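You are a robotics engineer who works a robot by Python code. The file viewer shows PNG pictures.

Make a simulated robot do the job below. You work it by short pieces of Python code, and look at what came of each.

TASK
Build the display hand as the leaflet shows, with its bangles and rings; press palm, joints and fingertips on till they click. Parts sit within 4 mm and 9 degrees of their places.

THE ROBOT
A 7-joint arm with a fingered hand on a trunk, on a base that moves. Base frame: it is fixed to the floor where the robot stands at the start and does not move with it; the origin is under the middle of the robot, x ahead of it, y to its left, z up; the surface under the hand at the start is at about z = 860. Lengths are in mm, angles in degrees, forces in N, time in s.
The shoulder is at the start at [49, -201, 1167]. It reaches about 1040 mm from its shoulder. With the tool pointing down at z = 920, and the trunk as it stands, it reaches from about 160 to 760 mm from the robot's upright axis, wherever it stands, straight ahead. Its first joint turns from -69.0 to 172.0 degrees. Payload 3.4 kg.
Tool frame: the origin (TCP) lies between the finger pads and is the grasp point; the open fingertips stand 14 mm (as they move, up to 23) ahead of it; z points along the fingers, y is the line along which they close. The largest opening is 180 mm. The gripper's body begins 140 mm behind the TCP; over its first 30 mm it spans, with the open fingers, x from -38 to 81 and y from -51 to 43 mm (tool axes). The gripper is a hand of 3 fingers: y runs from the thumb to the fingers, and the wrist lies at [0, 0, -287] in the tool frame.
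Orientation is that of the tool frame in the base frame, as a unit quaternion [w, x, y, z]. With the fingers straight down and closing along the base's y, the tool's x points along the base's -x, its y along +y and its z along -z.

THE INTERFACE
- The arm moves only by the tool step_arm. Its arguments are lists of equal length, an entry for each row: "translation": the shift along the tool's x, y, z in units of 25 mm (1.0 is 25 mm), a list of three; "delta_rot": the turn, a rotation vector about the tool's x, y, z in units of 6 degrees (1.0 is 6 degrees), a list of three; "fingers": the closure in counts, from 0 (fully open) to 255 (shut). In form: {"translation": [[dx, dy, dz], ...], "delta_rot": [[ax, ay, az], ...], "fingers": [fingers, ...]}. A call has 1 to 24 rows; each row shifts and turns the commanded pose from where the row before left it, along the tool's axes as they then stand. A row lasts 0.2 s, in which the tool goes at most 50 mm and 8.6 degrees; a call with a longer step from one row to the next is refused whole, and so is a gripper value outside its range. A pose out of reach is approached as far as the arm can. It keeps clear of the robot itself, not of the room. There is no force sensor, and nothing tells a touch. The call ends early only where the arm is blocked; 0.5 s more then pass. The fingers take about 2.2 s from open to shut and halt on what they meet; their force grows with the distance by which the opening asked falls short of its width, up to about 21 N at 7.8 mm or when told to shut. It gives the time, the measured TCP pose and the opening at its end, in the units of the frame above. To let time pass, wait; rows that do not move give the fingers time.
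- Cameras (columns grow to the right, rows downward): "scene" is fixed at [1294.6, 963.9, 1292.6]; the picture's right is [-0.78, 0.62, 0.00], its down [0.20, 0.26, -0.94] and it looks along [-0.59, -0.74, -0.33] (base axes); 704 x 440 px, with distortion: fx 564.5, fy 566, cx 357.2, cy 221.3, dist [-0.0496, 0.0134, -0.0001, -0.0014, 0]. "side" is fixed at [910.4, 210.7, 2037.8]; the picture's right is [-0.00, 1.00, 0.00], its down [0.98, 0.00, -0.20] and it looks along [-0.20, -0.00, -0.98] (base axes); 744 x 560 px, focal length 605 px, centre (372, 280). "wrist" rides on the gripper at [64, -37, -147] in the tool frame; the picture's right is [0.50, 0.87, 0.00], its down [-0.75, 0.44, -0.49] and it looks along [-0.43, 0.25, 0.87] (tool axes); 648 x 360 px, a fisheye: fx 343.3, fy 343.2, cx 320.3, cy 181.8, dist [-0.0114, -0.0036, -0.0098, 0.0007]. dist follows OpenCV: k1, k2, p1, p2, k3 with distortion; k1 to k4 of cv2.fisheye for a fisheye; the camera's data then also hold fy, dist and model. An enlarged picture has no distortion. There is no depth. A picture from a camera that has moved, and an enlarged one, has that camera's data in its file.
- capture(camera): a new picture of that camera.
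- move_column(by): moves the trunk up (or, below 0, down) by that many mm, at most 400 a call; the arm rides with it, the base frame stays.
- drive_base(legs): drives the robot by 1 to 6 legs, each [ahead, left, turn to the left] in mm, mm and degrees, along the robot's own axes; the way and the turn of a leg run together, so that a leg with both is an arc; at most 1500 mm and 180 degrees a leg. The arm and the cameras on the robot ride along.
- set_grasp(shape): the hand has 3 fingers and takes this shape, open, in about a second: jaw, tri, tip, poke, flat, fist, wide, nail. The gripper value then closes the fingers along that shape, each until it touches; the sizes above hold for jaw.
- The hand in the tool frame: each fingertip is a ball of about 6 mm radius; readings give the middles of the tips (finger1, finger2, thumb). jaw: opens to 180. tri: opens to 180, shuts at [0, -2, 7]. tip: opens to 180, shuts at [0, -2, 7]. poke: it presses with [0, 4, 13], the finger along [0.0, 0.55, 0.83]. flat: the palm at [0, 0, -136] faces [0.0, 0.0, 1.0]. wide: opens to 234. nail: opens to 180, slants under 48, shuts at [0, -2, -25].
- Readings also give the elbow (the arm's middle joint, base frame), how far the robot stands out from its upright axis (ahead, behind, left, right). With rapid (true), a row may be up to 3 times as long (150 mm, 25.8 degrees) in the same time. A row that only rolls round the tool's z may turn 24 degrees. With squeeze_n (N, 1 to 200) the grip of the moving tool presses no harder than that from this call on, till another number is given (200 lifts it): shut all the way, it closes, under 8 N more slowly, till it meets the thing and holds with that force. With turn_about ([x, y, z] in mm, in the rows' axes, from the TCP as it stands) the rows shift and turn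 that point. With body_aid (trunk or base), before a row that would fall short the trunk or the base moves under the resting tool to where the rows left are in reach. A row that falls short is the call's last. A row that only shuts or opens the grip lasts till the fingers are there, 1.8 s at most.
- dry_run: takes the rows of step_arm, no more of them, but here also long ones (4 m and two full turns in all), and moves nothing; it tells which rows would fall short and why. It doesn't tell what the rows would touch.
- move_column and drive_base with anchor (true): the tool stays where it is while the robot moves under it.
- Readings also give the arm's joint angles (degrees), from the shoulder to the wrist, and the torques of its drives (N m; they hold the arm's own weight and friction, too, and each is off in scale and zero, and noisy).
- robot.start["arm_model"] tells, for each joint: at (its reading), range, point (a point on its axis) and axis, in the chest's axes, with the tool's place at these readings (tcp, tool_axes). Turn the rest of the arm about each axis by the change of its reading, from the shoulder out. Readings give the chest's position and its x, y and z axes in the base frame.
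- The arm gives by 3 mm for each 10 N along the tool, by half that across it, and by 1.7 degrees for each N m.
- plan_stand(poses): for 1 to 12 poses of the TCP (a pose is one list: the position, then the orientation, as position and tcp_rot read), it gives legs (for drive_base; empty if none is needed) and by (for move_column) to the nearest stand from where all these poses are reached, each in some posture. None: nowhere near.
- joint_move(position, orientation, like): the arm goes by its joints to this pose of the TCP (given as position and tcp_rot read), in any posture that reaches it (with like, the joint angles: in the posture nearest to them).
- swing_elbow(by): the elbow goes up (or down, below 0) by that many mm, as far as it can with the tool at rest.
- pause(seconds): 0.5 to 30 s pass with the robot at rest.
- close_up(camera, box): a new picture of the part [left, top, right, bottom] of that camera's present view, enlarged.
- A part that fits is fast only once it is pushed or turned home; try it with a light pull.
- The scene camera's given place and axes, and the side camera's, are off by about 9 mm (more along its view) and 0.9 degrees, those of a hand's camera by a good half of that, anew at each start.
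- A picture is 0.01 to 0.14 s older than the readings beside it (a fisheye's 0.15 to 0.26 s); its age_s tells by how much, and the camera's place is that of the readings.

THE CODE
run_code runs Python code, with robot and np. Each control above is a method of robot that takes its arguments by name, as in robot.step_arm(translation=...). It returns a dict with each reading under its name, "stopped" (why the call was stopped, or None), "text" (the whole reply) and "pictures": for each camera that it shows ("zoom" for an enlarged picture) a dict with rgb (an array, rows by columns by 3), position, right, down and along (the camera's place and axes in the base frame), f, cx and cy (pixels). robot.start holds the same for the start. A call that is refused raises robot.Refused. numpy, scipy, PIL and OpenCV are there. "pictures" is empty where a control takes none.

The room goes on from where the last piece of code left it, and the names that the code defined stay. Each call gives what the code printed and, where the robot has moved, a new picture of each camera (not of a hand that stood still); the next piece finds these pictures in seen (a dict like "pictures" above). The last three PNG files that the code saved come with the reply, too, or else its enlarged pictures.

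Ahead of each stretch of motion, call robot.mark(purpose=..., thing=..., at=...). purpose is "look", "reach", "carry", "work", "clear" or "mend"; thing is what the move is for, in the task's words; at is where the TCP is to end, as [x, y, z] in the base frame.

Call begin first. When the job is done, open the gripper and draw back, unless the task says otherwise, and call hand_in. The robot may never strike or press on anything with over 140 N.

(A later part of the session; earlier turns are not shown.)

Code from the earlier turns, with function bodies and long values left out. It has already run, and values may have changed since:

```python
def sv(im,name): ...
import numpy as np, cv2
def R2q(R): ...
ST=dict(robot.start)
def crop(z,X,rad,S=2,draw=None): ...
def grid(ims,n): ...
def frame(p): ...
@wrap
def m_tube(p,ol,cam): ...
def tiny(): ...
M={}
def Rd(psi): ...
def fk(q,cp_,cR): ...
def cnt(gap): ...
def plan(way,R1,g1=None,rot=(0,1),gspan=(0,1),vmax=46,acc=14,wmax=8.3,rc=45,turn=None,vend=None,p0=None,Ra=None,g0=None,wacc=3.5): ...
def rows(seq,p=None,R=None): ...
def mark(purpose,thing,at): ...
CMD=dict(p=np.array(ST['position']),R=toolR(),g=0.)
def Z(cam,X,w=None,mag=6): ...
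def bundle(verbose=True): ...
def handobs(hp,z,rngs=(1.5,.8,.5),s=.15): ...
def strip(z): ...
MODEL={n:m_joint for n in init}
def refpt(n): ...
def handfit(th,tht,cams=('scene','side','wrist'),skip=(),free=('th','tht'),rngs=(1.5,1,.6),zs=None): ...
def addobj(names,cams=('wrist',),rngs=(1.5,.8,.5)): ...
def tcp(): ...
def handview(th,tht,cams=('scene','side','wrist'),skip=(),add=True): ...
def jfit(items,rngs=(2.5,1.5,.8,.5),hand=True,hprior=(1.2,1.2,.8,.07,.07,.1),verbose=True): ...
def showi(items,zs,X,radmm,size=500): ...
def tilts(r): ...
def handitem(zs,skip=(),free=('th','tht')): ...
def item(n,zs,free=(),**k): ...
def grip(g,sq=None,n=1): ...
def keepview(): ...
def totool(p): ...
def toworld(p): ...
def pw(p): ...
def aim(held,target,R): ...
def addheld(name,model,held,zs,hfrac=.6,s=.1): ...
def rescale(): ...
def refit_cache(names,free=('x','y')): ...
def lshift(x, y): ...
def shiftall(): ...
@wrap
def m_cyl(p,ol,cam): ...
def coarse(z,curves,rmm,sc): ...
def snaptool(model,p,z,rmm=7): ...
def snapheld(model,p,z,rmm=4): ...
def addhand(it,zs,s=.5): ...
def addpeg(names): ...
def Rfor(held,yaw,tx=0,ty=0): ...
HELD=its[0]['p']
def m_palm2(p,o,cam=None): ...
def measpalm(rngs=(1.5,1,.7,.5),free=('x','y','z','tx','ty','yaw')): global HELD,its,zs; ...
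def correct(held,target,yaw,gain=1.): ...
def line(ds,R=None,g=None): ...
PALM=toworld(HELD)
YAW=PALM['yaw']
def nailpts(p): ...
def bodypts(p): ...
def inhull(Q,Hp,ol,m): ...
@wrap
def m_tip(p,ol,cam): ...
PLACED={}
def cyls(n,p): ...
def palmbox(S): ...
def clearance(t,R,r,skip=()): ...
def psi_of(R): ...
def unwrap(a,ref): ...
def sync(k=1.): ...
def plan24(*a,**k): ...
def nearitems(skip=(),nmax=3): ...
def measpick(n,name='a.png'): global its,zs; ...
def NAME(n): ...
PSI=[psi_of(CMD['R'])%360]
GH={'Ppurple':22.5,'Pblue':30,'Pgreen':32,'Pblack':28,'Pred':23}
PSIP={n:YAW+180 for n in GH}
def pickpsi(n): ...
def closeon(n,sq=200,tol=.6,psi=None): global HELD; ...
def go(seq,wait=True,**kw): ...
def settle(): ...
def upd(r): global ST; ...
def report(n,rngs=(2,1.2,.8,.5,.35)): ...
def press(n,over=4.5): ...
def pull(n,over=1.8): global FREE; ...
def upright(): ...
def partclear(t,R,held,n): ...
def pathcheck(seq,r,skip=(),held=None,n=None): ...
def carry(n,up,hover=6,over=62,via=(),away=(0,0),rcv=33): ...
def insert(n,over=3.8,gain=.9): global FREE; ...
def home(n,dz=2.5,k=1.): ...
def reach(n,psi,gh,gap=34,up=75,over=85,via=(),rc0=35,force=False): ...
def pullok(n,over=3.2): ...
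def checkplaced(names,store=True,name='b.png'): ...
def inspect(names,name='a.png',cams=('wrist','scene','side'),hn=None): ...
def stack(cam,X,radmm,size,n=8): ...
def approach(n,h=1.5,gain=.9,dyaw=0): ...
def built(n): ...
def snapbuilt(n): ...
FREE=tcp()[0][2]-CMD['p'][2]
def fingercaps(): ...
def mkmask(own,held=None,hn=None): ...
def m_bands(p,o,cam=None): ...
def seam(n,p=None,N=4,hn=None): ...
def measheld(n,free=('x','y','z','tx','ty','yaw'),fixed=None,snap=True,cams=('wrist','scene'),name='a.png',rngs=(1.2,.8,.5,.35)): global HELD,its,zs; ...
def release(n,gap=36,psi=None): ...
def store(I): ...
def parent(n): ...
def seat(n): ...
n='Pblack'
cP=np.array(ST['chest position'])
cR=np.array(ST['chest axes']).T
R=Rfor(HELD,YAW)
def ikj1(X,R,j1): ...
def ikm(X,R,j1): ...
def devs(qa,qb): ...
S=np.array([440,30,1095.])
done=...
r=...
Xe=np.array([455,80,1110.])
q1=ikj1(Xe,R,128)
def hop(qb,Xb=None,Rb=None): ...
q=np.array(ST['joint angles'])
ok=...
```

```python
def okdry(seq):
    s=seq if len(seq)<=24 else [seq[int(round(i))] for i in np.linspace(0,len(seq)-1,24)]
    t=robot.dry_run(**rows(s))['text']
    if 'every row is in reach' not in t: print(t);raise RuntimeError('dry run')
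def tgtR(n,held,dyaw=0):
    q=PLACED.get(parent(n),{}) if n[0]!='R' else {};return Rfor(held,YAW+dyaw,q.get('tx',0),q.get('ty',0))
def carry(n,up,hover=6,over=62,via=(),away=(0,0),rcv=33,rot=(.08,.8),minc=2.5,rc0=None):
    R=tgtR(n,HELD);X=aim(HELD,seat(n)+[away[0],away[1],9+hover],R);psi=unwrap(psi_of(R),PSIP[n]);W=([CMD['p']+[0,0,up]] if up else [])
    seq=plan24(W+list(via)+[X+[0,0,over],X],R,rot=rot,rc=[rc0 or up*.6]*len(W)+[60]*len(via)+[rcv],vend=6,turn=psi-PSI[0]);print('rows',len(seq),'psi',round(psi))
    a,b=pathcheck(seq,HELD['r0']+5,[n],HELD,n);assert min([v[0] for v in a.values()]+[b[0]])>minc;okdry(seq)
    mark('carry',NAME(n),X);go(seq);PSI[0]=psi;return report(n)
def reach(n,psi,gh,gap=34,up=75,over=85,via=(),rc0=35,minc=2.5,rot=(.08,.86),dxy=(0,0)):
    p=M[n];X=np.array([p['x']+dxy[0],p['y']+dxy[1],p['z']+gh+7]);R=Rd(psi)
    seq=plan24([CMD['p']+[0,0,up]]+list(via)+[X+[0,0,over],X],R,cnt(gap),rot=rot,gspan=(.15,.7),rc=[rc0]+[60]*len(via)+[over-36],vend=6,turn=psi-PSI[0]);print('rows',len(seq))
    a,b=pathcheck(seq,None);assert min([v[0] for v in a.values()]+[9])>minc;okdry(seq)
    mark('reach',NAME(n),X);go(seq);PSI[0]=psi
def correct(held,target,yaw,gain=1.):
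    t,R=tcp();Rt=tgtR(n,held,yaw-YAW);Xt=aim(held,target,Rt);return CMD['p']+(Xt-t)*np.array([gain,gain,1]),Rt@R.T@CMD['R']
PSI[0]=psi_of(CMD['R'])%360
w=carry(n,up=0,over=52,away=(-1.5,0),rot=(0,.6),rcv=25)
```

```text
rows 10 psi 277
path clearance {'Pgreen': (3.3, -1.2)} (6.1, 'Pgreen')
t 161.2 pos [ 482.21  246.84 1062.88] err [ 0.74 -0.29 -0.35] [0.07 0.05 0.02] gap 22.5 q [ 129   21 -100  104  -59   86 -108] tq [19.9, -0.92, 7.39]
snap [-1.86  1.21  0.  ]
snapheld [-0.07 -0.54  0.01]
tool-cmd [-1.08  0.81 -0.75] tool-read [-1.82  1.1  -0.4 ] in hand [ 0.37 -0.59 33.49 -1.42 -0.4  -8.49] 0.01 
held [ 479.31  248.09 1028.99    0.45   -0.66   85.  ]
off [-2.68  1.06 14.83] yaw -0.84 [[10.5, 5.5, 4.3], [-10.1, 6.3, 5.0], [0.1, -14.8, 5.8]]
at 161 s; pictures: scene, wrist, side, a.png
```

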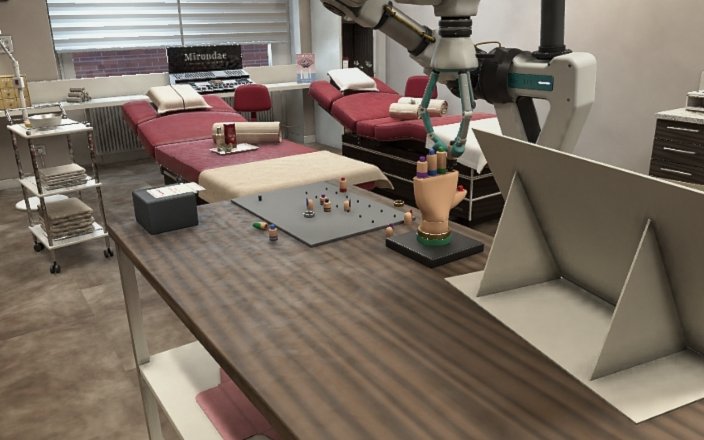

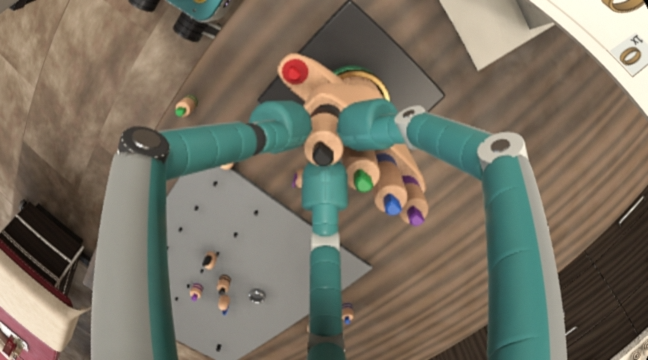

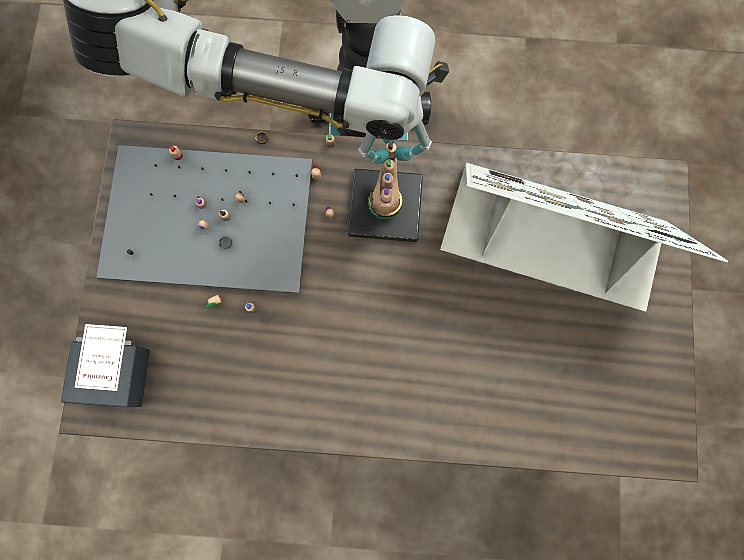

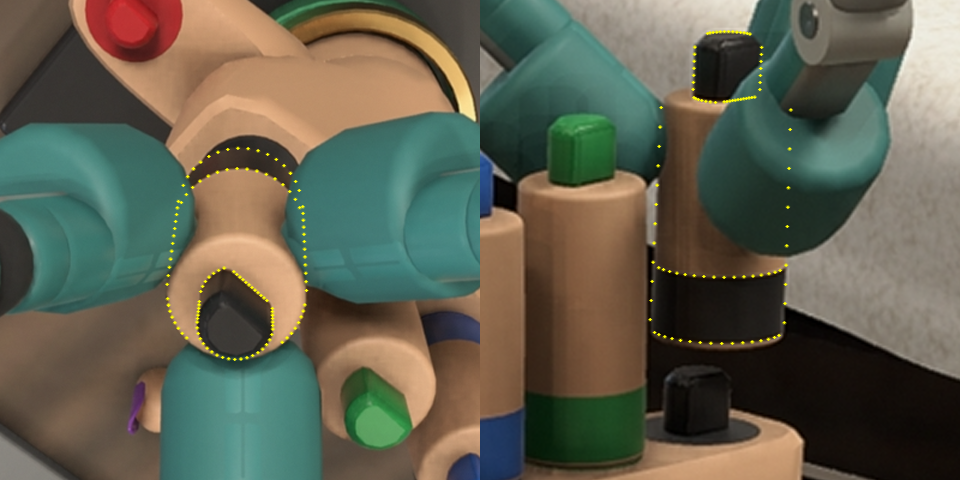

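```python
def insert(n,over=4.8,gain=.9,dyaw=0):
    global FREE
    FREE=tcp()[0][2]-CMD['p'][2]
    w=toworld(HELD);e=seat(n)-frame(w)[0];X,R=correct(HELD,seat(n)+[0,0,9+2.2],YAW+dyaw);X=X-(1-gain)*np.array([e[0],e[1],0]);g=CMD['g']
    seq=plan([X],R,acc=3.5);seq.append((X-[0,0,.8],R,g));D=11.2+over
    seq+=[(X-[0,0,z],R,g) for z in [2.2,4.2]+list(np.linspace(4.2,D,int(np.ceil((D-4.2)/2.6))+1)[1:])]
    mark('work',NAME(n),X-[0,0,D]);go(seq);PSI[0]=unwrap(psi_of(R),PSI[0]);return report(n)
w=insert(n,over=4.5,dyaw=-1.5)
```

```text
t 164.3 pos [ 484.45  246.2  1048.63] err [ 0.18 -0.23  4.75] [ 0.26 -0.11  0.26] gap 22.2 q [ 128   21 -101  105  -60   85 -108] tq [16.58, -1.43, 4.83]
snap [-1.8   1.17  0.  ]
snapheld [-0.04  0.14 -0.  ]
tool-cmd [-1.38  0.88  3.9 ] tool-read [-1.56  1.12 -0.84] in hand [ 0.2  -0.42 33.   -1.6  -0.25 -8.02] -0.15 
held [ 481.73  247.17 1014.81    0.05   -0.35   84.96]
off [-0.27  0.14  0.65] yaw -0.88 [[10.5, 5.5, 4.3], [-10.1, 6.3, 5.0], [0.1, -14.8, 5.8]]
at 164 s; pictures: scene, wrist, side, a.png
```

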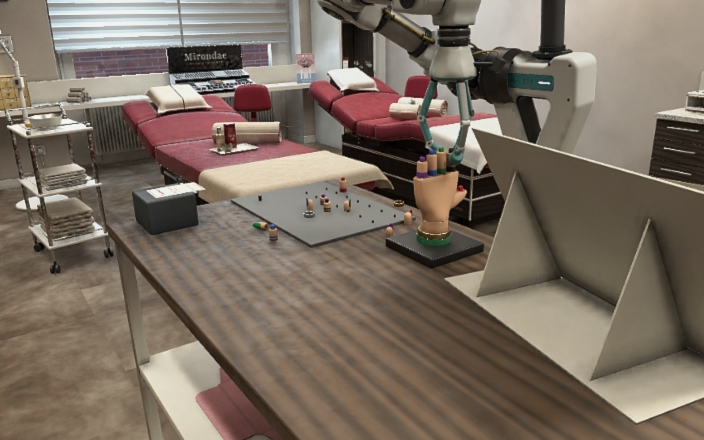

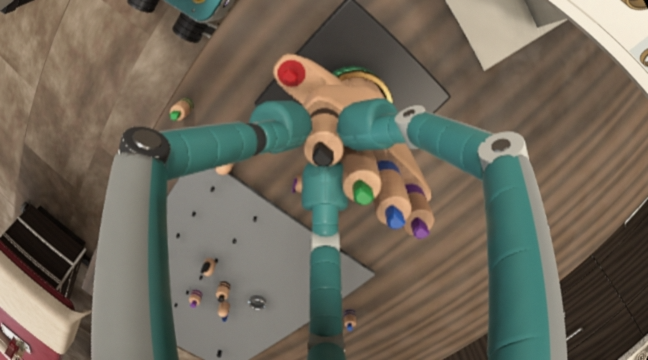

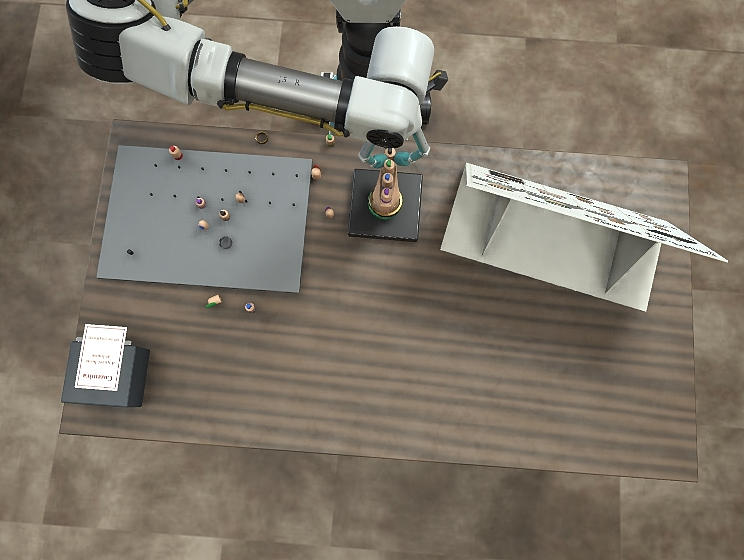

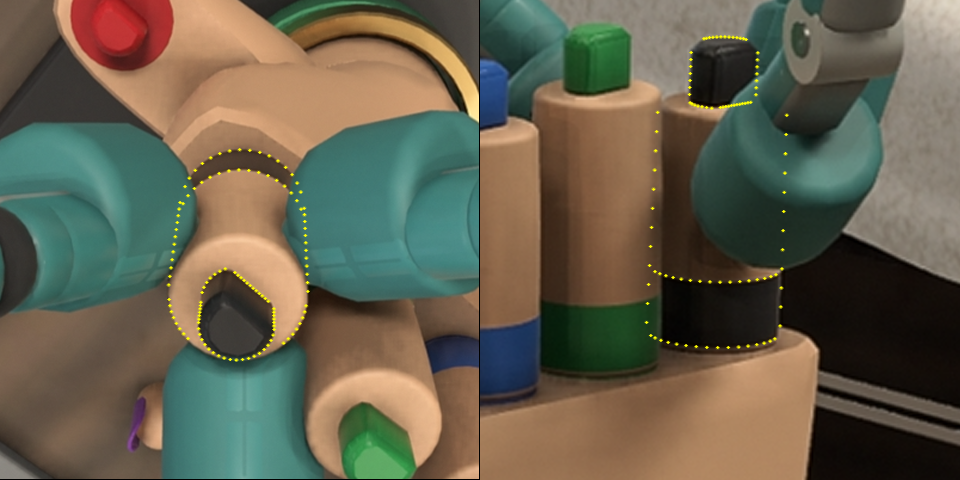

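```python
def pullok(n,over=3.4):
    z0=toworld(HELD)['z'];w=pull(n,over);d=tcp()[0][2]-CMD['p'][2]-FREE;print('rose',round(w['z']-z0,2),'arm gives',round(d,2))
    assert w['z']-z0<.55 and d<-1.0,'not fast'
pullok(n);release(n,psi=266)
n='Pred';reach(n,pickpsi(n),GH[n],over=60,via=[[520,20,1080],[500,-110,975]],dxy=(0,2.5));measpick(n)
store(inspect(['Pgreen','Pblack'],name='b.png',cams=('scene','side')))
```

```text
t 165.7 pos [ 485.34  246.91 1050.09] err [ 1.07  0.49 -1.85] [ 0.11 -0.2   0.14] gap 21.0 q [ 128   21 -100  104  -60   86 -108] tq [22.44, -0.14, 9.62]
snap [-1.84  1.19  0.  ]
snapheld [ 0.94 -0.1  -0.01]
tool-cmd [-0.54  1.61 -2.34] tool-read [-1.61  1.13 -0.49] in hand [-0.36 -1.19 34.48 -0.28  1.32 -9.22] -0.05 
held [ 481.89  247.16 1015.16   -1.73    0.81   83.77]
off [-0.11  0.12  1.  ] yaw -2.07 [[11.4, 6.5, 5.4], [-9.5, 5.5, 6.4], [0.1, -14.8, 5.8]]
rose 0.35 arm gives -1.59
t 167.5 pos [ 482.4   245.72 1052.44] err [-0.39  0.    0.08] [ 0.14  0.05 -0.15] gap 35.6 q [ 129   21 -102  105  -58   84  -98] tq [19.72, -0.77, 7.37]
rows 20
path clearance {'Pgreen': (7.0, 5.9), 'Pblack': (7.3, 9.1), 'Pred': (4.6, 6.4)} (99, None)
t 172.4 pos [ 417.44 -181.32  896.94] err [-0.04 -1.61 -1.26] [-0.06  0.01 -0.03] gap 34.5 q [ 126   98 -114  127  -90   97 -114] tq [6.9, -9.83, 7.24]
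snap [-1.52 -0.17  0.  ]
tool [ 416.03 -181.93  895.93] -cmd [-1.46 -2.22 -2.27] [-0.06  0.01 -0.02] -read [-1.41 -0.61 -1.01 -0.01  0.01  0.01]
  Pred {} ['wr 121/122 0.04']
  Mpurple {} ['wr 134/136 0.09']
  Tblue {} ['wr 44/74 0.24']
  Pred {'yaw': 53.69} ['wr 121/122 0.04']
part in tool [ 0.67  1.33 27.73] tips [[19.9, 11.6, 6.7], [-20.1, 12.0, 6.9], [0.8, -23.4, 6.3]]
  Pgreen {'x': 505.95, 'y': 245.44, 'z': 1014.93, 'tx': 0.24, 'ty': 1.08, 'yaw': 88.14} ['sc 77/102 0.11', 'si 88/115 0.07']
Pgreen off [-0.09  0.16  0.76]
  Pblack {'x': 481.93, 'y': 247.15, 'z': 1015.32, 'tx': -1.25, 'ty': 0.82, 'yaw': 86.11} ['sc 84/102 0.06', 'si 84/115 0.04']
Pblack off [-0.07  0.12  1.16]
at 172 s; pictures: scene, wrist, side, a.png, b.png
```

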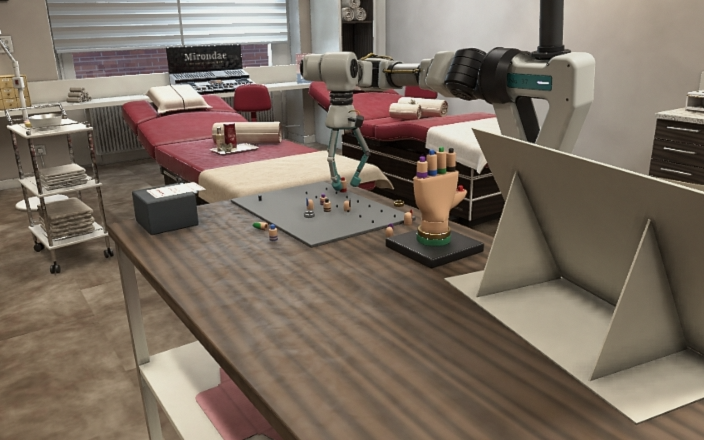

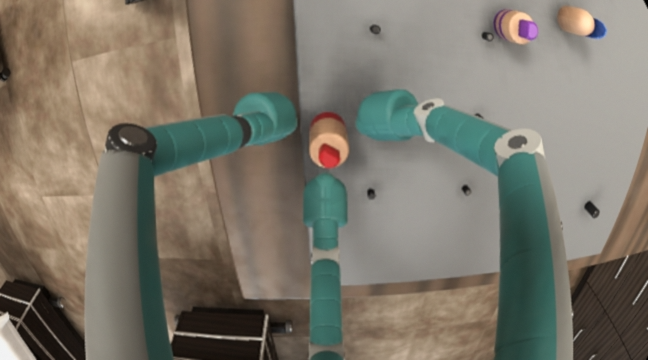

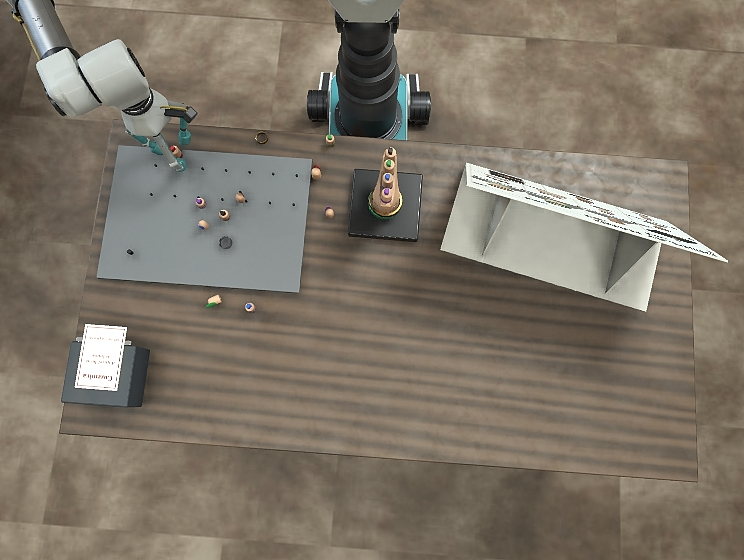

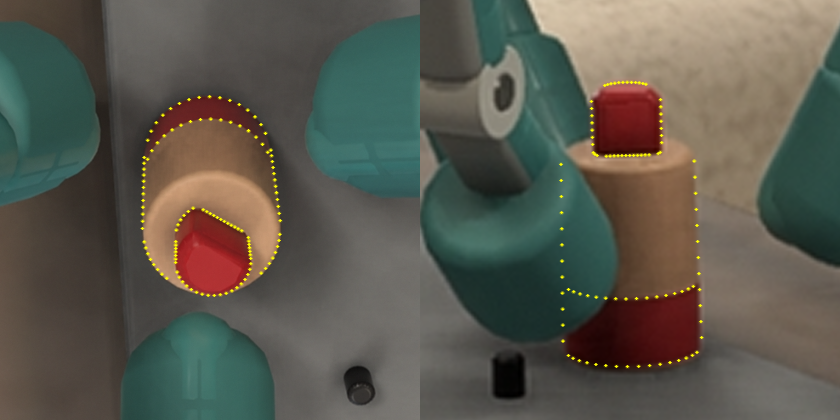

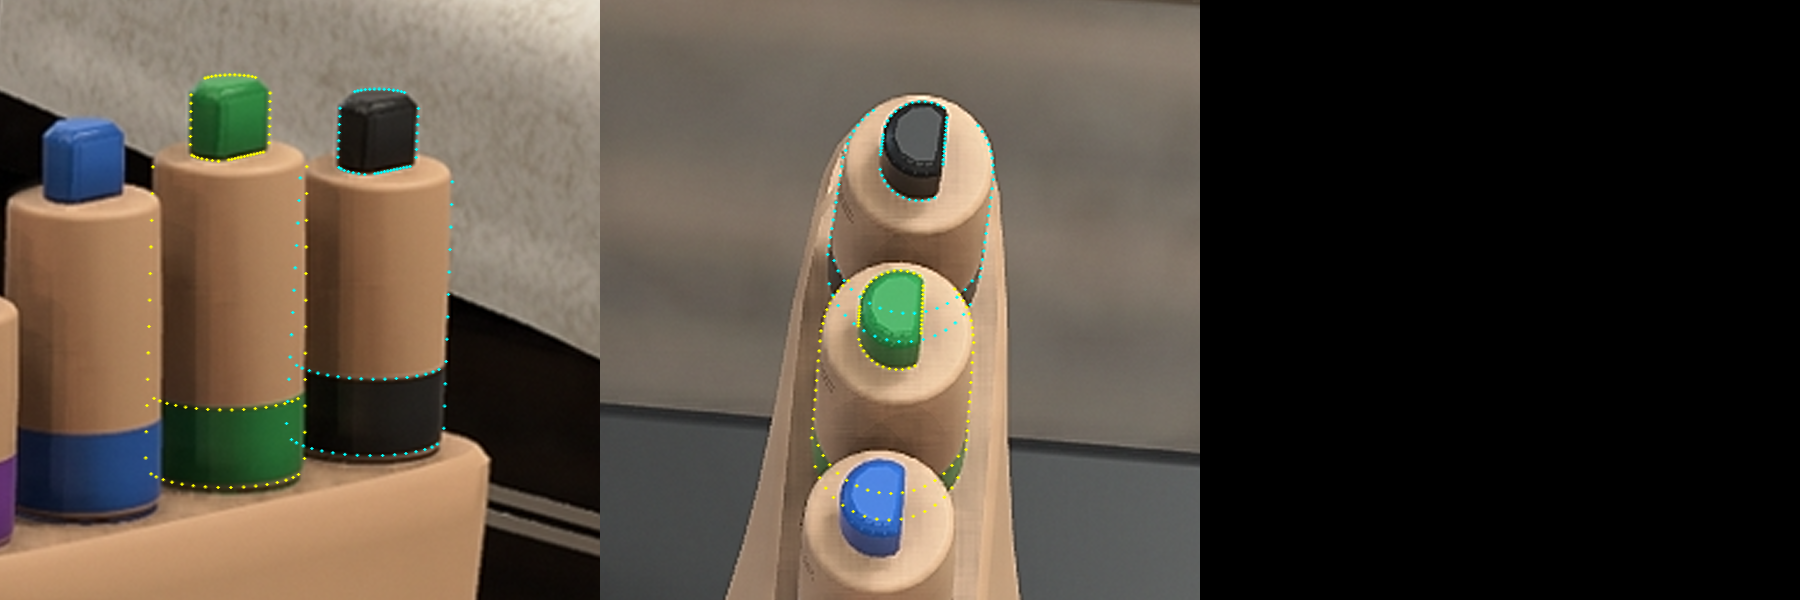

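```python
def tgtR(n,held,dyaw=0): return Rfor(held,YAW+dyaw)
closeon(n,sq=11);w=measheld(n,fixed=lambda zs:nearitems([n],1))
w=carry(n,up=52,over=92,via=[[515,-110,960],[490,60,1060]],away=(-1.5,-.8),rcv=40)
```

```text
shift [ 1.24 -0.24  2.27]
t 174.6 pos [ 418.49 -180.96  898.59] err [-0.23 -1.02 -1.88] [-0.08 -0.14  0.06] gap 22.7 q [ 126   97 -113  127  -89   98 -114] tq [6.62, -10.14, 7.48]
[[11.0, 7.5, 6.6], [-10.8, 6.3, 5.6], [-0.1, -14.6, 4.9]]
snapheld [ 0.49 -0.87 -0.  ]
tool-cmd [-1.67 -1.74 -1.94] tool-read [-1.44 -0.72 -0.06] in hand [ 0.43 -0.47 29.45 -1.08  0.79  0.5 ] -0.18 
held [ 416.99 -181.1   869.08   -1.28   -0.41   54.21]
rows 20 psi 266
path clearance {'Pblack': (9.6, 4.9)} (11.7, 'Pblack')
t 179.5 pos [ 450.25  247.69 1013.92] err [-1.11  0.18 -0.47] [0.08 0.   0.21] gap 22.6 q [ 129   21 -104  113  -61   77  -92] tq [19.16, -0.89, 7.11]
snap [-0.82  0.28  0.  ]
snapheld [ 0.51 -0.19  0.01]
tool-cmd [-1.93  0.33 -0.91] tool-read [-0.82  0.15 -0.44] in hand [ 0.78 -0.55 29.61 -0.98  0.77  2.44] -0.3 
held [448.51 249.14 983.91   0.09   0.09  87.94]
off [-3.48 -0.08 13.94] yaw 2.1 [[11.7, 5.6, 5.9], [-10.0, 5.7, 5.8], [0.2, -13.7, 6.0]]
at 180 s; pictures: scene, wrist, side, a.png
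```

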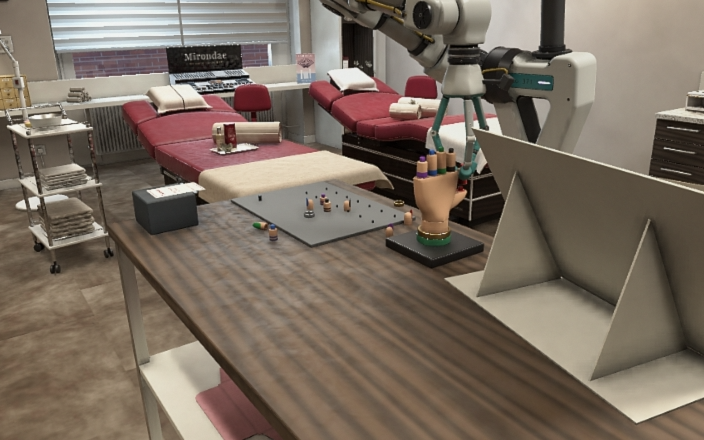

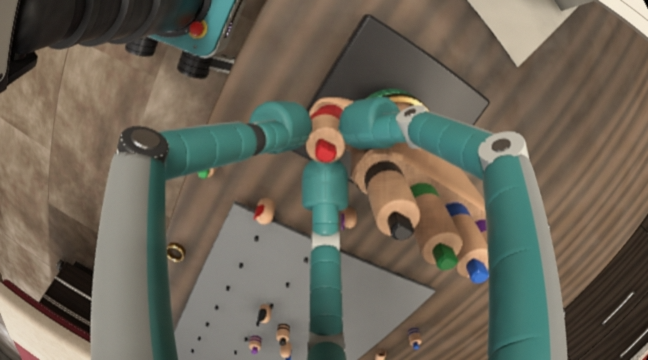

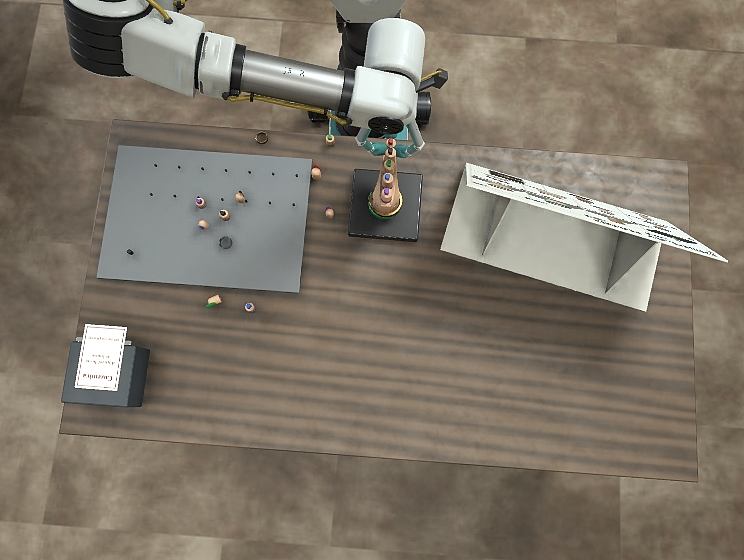

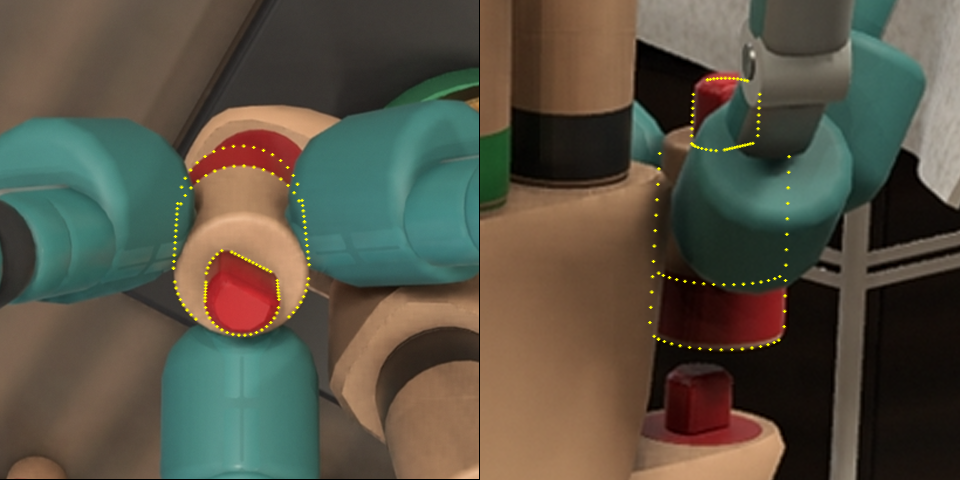

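```python
import inspect as _I
w=insert(n,over=4.5)
```

```text
t 182.5 pos [453.7  247.89 999.94] err [-0.7   0.3   3.99] [0.27 0.21 0.03] gap 22.8 q [ 128   21 -106  113  -62   75  -90] tq [16.45, -2.52, 5.11]
snap [-2.22  1.81  0.  ]
snapheld [-0.47  0.05 -0.01]
tool-cmd [-2.34  1.74  2.93] tool-read [-1.64  1.44 -1.06] in hand [-0.82  0.3  29.32 -2.87  3.34  1.34] -0.47 
held [451.78 249.03 969.55  -2.58  -1.35  84.59]
off [-0.21 -0.18 -0.42] yaw -1.25 [[11.8, 6.9, 5.1], [-11.4, 6.3, 5.0], [-0.4, -13.8, 5.5]]
at 183 s; pictures: scene, wrist, side, a.png
```

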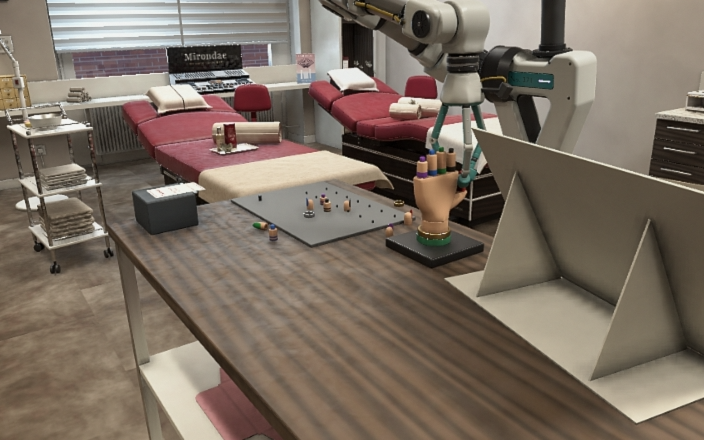

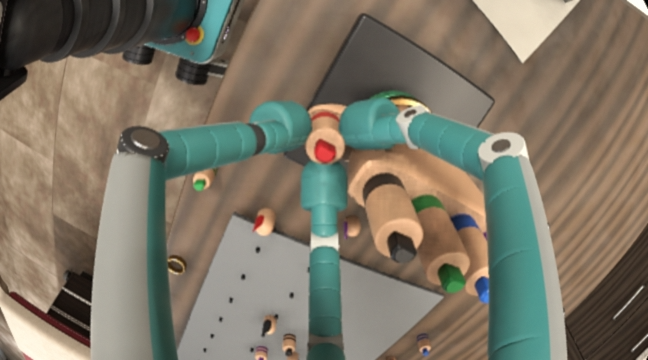

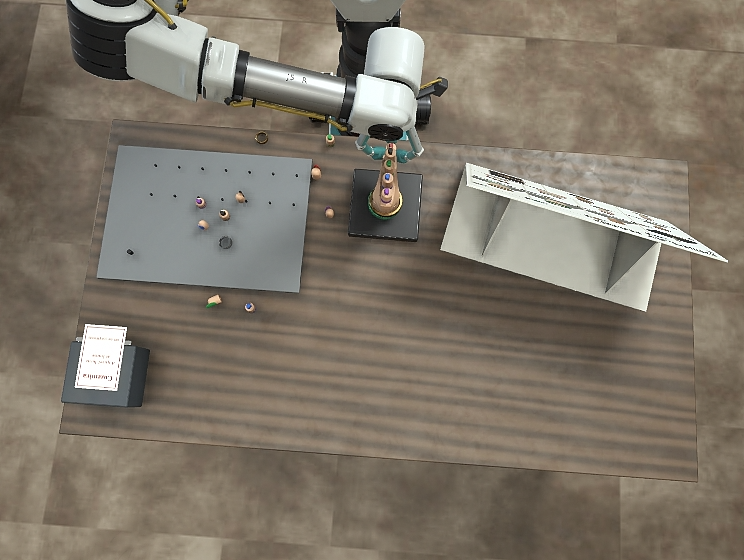

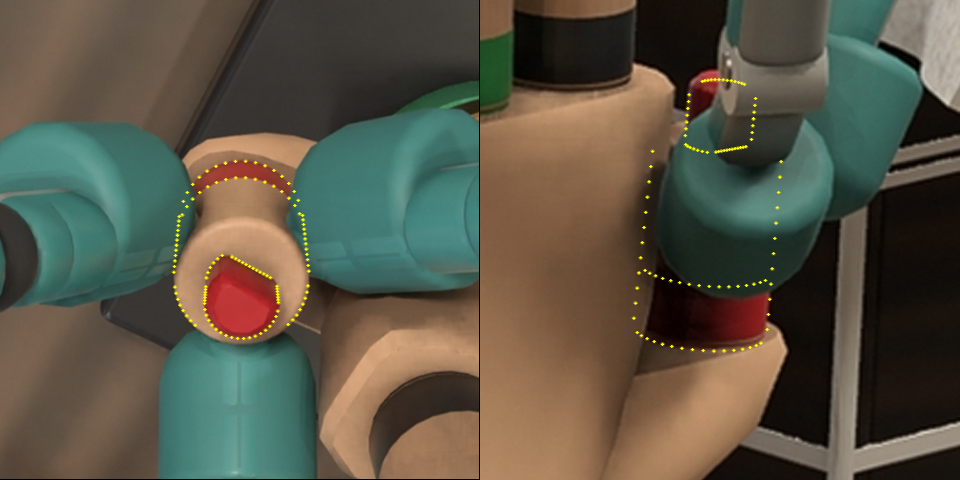

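```python
pullok(n)
```

```text
t 183.9 pos [ 453.71  247.18 1001.03] err [-0.69 -0.41 -2.16] [0.2  0.21 0.13] gap 21.2 q [ 128   21 -106  113  -62   75  -90] tq [20.91, -0.24, 9.15]
snap [-1.47  1.27  0.  ]
snapheld [ 0.78 -0.35  0.02]
tool-cmd [-1.97  0.61 -2.69] tool-read [-1.28  1.02 -0.52] in hand [ 0.63 -0.13 29.34 -2.51  1.52  1.83] -0.31 
held [451.89 249.36 971.18  -0.8   -1.21  85.18]
off [-0.1   0.14  1.21] yaw -0.66 [[12.2, 6.7, 6.5], [-11.1, 6.2, 6.1], [-0.1, -14.6, 5.9]]
rose 1.63 arm gives -1.78
Traceback (most recent call last):
  File "code87", line 1, in <module>
    pullok(n)
    ~~~~~~^^^
  File "code83", line 4, in pullok
    assert w['z']-z0<.55 and d<-1.0,'not fast'
           ^^^^^^^^^^^^^^^^^^^^^^^^
AssertionError: not fast
at 184 s; pictures: scene, wrist, side, a.png
```

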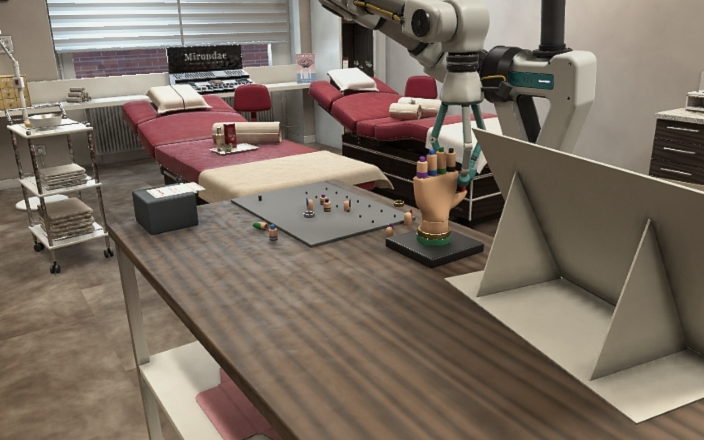

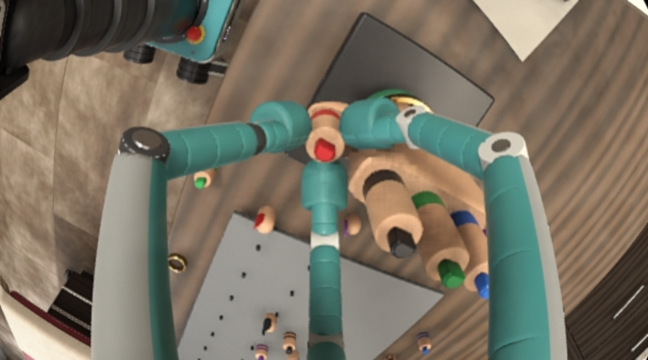

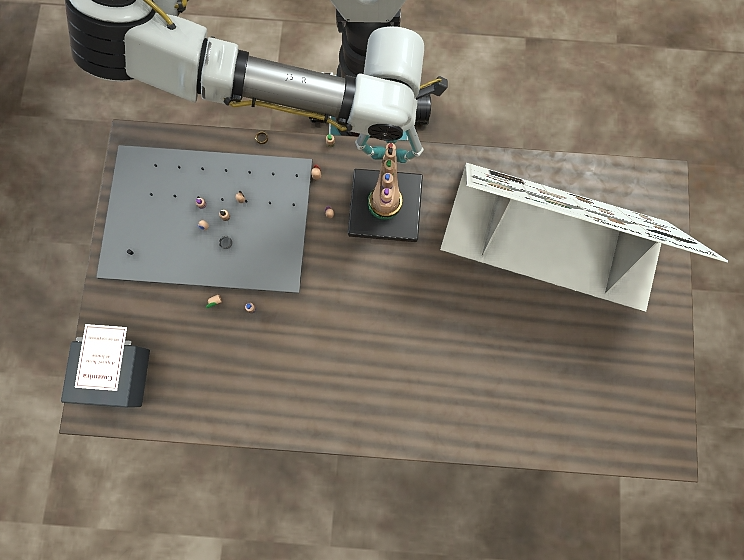

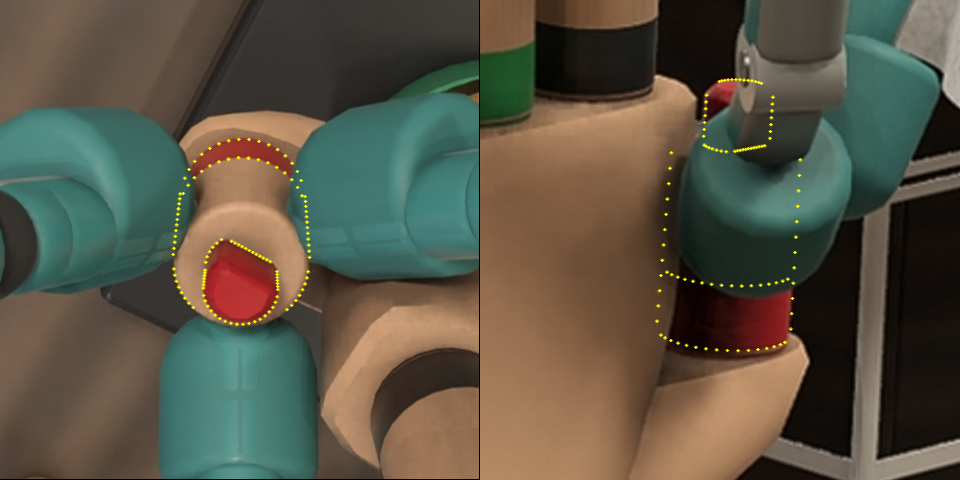

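```python
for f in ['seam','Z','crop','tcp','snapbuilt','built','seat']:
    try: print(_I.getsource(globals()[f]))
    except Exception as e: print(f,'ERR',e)
print(PALM)
z=Z('scene',seat(n)+[0,0,2],w=None)
print(z.keys(), z['rgb'].shape, z['f'])
```

```text
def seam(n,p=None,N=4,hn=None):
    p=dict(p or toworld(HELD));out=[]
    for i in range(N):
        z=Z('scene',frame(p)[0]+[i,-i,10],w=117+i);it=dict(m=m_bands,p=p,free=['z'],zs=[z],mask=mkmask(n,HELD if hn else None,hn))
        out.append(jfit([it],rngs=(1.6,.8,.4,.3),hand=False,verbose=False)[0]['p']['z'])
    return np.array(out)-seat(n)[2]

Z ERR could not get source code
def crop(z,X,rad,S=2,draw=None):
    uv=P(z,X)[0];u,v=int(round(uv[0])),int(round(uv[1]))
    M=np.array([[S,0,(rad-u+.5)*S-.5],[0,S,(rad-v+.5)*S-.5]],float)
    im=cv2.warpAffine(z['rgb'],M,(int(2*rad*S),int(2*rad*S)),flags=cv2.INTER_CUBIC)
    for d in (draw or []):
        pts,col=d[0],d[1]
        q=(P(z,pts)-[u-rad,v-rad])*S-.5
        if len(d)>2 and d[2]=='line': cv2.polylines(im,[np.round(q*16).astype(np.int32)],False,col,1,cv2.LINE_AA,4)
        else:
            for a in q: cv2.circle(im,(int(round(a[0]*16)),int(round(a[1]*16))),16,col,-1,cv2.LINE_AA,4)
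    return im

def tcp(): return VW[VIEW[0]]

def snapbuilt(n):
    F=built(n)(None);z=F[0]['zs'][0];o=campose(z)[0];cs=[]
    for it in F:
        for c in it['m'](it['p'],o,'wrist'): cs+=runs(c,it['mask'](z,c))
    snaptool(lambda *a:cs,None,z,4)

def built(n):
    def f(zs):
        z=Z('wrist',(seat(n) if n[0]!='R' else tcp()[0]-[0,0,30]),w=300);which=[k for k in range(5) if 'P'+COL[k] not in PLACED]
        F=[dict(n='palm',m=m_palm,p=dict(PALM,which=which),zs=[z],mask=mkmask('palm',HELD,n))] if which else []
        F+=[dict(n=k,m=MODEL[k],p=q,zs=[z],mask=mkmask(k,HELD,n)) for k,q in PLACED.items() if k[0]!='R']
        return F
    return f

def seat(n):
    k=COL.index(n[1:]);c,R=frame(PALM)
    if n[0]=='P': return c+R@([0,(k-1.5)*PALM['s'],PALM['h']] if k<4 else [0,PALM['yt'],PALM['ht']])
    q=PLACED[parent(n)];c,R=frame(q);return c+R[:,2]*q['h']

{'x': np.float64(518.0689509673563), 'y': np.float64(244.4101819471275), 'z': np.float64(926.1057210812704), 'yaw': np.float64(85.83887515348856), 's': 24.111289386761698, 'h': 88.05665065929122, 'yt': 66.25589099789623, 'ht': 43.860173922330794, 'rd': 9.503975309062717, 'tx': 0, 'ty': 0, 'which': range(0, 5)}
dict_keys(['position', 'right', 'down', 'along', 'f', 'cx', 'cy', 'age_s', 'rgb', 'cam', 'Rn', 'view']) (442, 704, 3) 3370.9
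at 184 s; pictures: 768_zoom.png
```

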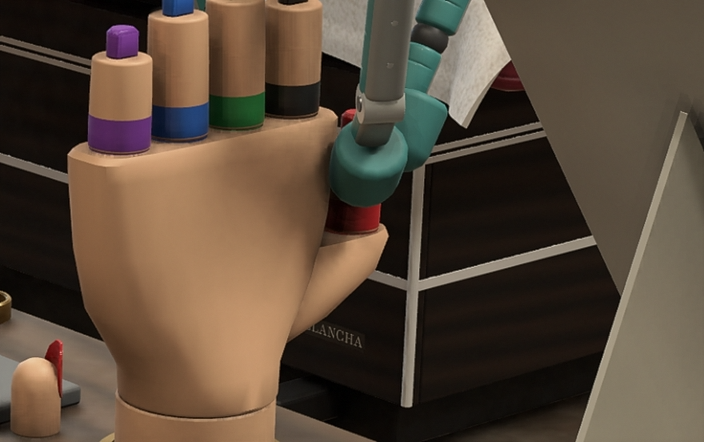

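```python
ims=[crop(z,seat(k)+[0,0,2],36,6) for k in ['Ppurple','Pblue','Pblack','Pred']]
sv(grid(ims,2),'a.png')
print(seam(n))
for k in ['Ppurple','Pblue','Pgreen','Pblack']: print(k,seam(k,PLACED[k]))
```

```text
[1.27 1.2  1.26 1.22]
Ppurple [0.97 0.87 0.96 0.87]
Pblue [1.28 1.36 1.27 1.34]
Pgreen [0.97 1.02 0.99 1.05]
Pblack [1.07 1.17 1.08 1.14]
at 184 s; pictures: a.png
```

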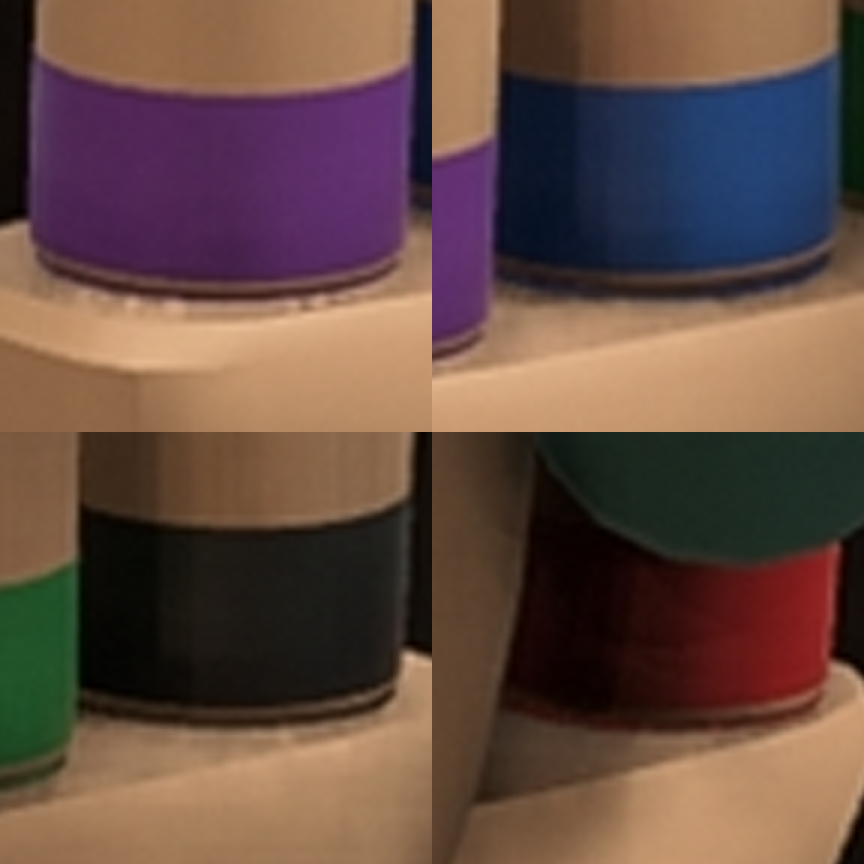

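```python
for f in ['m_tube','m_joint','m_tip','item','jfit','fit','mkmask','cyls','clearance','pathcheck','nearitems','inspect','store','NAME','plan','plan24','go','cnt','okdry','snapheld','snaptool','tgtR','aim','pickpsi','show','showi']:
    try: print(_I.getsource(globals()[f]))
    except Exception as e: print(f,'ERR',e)
print(M['Rsilver'],M['Rgold'],MODEL.keys())
tiny()
```

```text
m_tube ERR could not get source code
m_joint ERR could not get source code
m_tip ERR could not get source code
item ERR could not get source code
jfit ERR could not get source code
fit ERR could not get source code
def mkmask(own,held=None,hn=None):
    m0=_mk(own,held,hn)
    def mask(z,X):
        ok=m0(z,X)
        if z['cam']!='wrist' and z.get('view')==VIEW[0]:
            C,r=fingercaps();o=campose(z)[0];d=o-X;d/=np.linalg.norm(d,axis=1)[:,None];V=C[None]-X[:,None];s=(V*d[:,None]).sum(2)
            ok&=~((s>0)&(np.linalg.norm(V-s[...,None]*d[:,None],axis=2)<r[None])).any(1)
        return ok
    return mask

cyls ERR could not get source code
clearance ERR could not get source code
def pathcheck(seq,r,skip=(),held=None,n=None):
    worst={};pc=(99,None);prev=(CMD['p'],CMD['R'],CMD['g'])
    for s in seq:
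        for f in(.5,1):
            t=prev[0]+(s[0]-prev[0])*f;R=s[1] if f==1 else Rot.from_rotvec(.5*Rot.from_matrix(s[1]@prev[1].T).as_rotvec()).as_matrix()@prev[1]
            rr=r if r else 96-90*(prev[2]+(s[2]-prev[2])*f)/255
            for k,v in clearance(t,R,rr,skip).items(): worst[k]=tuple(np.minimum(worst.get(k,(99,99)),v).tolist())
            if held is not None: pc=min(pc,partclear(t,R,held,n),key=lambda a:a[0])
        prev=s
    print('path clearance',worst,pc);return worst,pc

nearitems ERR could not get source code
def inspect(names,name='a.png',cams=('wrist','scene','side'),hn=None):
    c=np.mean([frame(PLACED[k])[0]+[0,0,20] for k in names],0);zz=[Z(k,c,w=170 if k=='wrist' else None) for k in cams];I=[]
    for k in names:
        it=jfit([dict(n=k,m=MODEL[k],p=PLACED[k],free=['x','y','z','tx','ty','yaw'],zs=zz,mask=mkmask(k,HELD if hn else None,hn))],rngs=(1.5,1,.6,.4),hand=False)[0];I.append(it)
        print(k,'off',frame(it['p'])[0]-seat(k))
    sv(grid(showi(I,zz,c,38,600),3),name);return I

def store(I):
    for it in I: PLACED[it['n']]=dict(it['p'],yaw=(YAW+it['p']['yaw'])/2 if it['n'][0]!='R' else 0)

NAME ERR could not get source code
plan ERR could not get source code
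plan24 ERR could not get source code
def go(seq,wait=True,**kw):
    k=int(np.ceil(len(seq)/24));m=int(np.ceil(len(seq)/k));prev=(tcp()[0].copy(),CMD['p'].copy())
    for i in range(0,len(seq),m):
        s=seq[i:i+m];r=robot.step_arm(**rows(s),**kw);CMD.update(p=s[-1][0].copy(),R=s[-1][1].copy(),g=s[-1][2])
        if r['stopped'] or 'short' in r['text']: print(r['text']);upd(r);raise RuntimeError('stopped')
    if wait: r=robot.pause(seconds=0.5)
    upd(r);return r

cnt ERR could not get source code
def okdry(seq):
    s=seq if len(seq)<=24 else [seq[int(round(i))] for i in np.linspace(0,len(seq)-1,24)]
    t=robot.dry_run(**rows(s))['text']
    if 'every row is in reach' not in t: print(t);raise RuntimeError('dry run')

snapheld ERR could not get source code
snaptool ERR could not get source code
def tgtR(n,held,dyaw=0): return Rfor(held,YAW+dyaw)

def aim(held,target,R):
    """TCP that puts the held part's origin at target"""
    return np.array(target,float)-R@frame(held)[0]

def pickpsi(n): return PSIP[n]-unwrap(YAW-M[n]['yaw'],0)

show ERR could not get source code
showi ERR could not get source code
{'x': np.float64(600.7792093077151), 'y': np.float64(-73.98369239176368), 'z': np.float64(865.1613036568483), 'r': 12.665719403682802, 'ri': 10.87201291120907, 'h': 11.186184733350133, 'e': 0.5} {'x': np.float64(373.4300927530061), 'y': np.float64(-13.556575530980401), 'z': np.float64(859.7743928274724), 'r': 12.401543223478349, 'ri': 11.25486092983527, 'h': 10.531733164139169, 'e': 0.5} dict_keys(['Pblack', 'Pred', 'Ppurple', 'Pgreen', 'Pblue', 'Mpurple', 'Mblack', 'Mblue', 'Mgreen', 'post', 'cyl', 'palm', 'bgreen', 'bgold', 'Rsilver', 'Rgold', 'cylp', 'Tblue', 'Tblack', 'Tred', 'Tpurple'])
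at 184 s; pictures: a.png
```

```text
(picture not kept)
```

```python
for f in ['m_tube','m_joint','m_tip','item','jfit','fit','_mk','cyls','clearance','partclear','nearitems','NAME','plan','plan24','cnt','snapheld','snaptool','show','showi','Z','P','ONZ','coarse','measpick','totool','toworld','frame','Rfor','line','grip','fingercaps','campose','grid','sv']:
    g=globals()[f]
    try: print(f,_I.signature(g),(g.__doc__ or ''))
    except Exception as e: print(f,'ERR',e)
import dis,io,contextlib
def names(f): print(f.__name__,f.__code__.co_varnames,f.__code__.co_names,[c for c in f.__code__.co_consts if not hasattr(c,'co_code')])
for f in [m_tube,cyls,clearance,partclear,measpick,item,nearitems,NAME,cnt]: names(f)
ims=[]
for k in ['Rsilver','Rgold']:
    p=M[k];c=np.array([p['x'],p['y'],p['z']+6])
    for cam in ['scene','side']:
        z=Z(cam,c);ims.append(cv2.resize(crop(z,c,int(24*z['f']/np.linalg.norm(c-np.array(z['position']))),4),(480,480)))
sv(grid(ims,2),'a.png')
```

```text
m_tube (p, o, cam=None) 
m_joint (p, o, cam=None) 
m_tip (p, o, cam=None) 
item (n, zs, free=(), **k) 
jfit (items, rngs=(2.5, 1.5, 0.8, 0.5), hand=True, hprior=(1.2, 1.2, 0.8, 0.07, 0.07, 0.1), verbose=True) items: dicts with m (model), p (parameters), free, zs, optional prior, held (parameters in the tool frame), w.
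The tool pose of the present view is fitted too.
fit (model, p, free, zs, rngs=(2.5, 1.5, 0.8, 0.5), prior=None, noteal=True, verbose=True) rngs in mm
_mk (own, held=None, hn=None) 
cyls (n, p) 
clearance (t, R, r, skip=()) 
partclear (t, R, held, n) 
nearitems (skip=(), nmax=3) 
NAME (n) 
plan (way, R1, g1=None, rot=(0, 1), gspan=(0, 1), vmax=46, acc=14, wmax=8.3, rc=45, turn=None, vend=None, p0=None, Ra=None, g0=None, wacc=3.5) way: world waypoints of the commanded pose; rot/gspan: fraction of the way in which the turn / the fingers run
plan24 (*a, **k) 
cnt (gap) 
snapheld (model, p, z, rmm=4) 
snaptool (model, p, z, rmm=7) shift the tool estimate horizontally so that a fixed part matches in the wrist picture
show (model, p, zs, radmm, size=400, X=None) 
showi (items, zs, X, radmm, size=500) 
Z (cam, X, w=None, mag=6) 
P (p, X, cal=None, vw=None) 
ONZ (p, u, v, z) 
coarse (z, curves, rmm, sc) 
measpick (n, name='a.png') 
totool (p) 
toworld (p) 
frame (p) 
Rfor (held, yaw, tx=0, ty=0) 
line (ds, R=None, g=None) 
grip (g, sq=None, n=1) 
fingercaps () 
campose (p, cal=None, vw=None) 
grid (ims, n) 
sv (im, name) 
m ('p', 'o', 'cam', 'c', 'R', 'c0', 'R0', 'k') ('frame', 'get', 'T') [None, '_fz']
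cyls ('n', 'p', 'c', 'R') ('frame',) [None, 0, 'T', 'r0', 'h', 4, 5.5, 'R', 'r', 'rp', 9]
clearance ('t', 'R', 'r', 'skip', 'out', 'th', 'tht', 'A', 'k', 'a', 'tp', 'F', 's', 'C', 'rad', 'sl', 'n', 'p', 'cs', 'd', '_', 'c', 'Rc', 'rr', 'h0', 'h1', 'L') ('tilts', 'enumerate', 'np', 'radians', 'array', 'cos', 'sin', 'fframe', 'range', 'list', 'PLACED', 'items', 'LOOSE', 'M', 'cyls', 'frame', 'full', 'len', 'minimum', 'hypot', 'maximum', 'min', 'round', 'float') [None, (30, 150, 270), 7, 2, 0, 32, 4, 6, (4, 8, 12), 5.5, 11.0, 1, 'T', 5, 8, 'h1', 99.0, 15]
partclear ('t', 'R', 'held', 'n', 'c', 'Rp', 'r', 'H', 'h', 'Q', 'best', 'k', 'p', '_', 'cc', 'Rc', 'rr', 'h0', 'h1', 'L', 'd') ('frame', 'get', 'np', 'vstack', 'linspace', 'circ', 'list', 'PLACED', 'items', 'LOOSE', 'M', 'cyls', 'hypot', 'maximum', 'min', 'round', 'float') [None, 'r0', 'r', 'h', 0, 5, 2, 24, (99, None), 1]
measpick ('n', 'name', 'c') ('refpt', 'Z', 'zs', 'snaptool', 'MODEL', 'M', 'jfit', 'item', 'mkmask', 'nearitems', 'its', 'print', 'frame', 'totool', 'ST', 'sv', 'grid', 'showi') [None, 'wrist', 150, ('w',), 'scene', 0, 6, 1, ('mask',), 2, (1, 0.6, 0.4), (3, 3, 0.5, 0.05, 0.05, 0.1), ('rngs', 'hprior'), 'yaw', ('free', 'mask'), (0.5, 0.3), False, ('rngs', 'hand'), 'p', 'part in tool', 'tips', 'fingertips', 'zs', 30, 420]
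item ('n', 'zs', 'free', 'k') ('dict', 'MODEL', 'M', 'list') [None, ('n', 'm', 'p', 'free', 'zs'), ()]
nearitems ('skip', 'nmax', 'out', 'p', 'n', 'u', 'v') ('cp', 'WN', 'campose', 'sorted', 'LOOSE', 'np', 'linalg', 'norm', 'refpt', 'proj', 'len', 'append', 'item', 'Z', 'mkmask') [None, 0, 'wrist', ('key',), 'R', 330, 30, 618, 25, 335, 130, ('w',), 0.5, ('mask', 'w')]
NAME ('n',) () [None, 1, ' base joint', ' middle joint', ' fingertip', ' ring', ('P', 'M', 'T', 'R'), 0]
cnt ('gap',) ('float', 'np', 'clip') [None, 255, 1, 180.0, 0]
at 184 s; pictures: a.png
```

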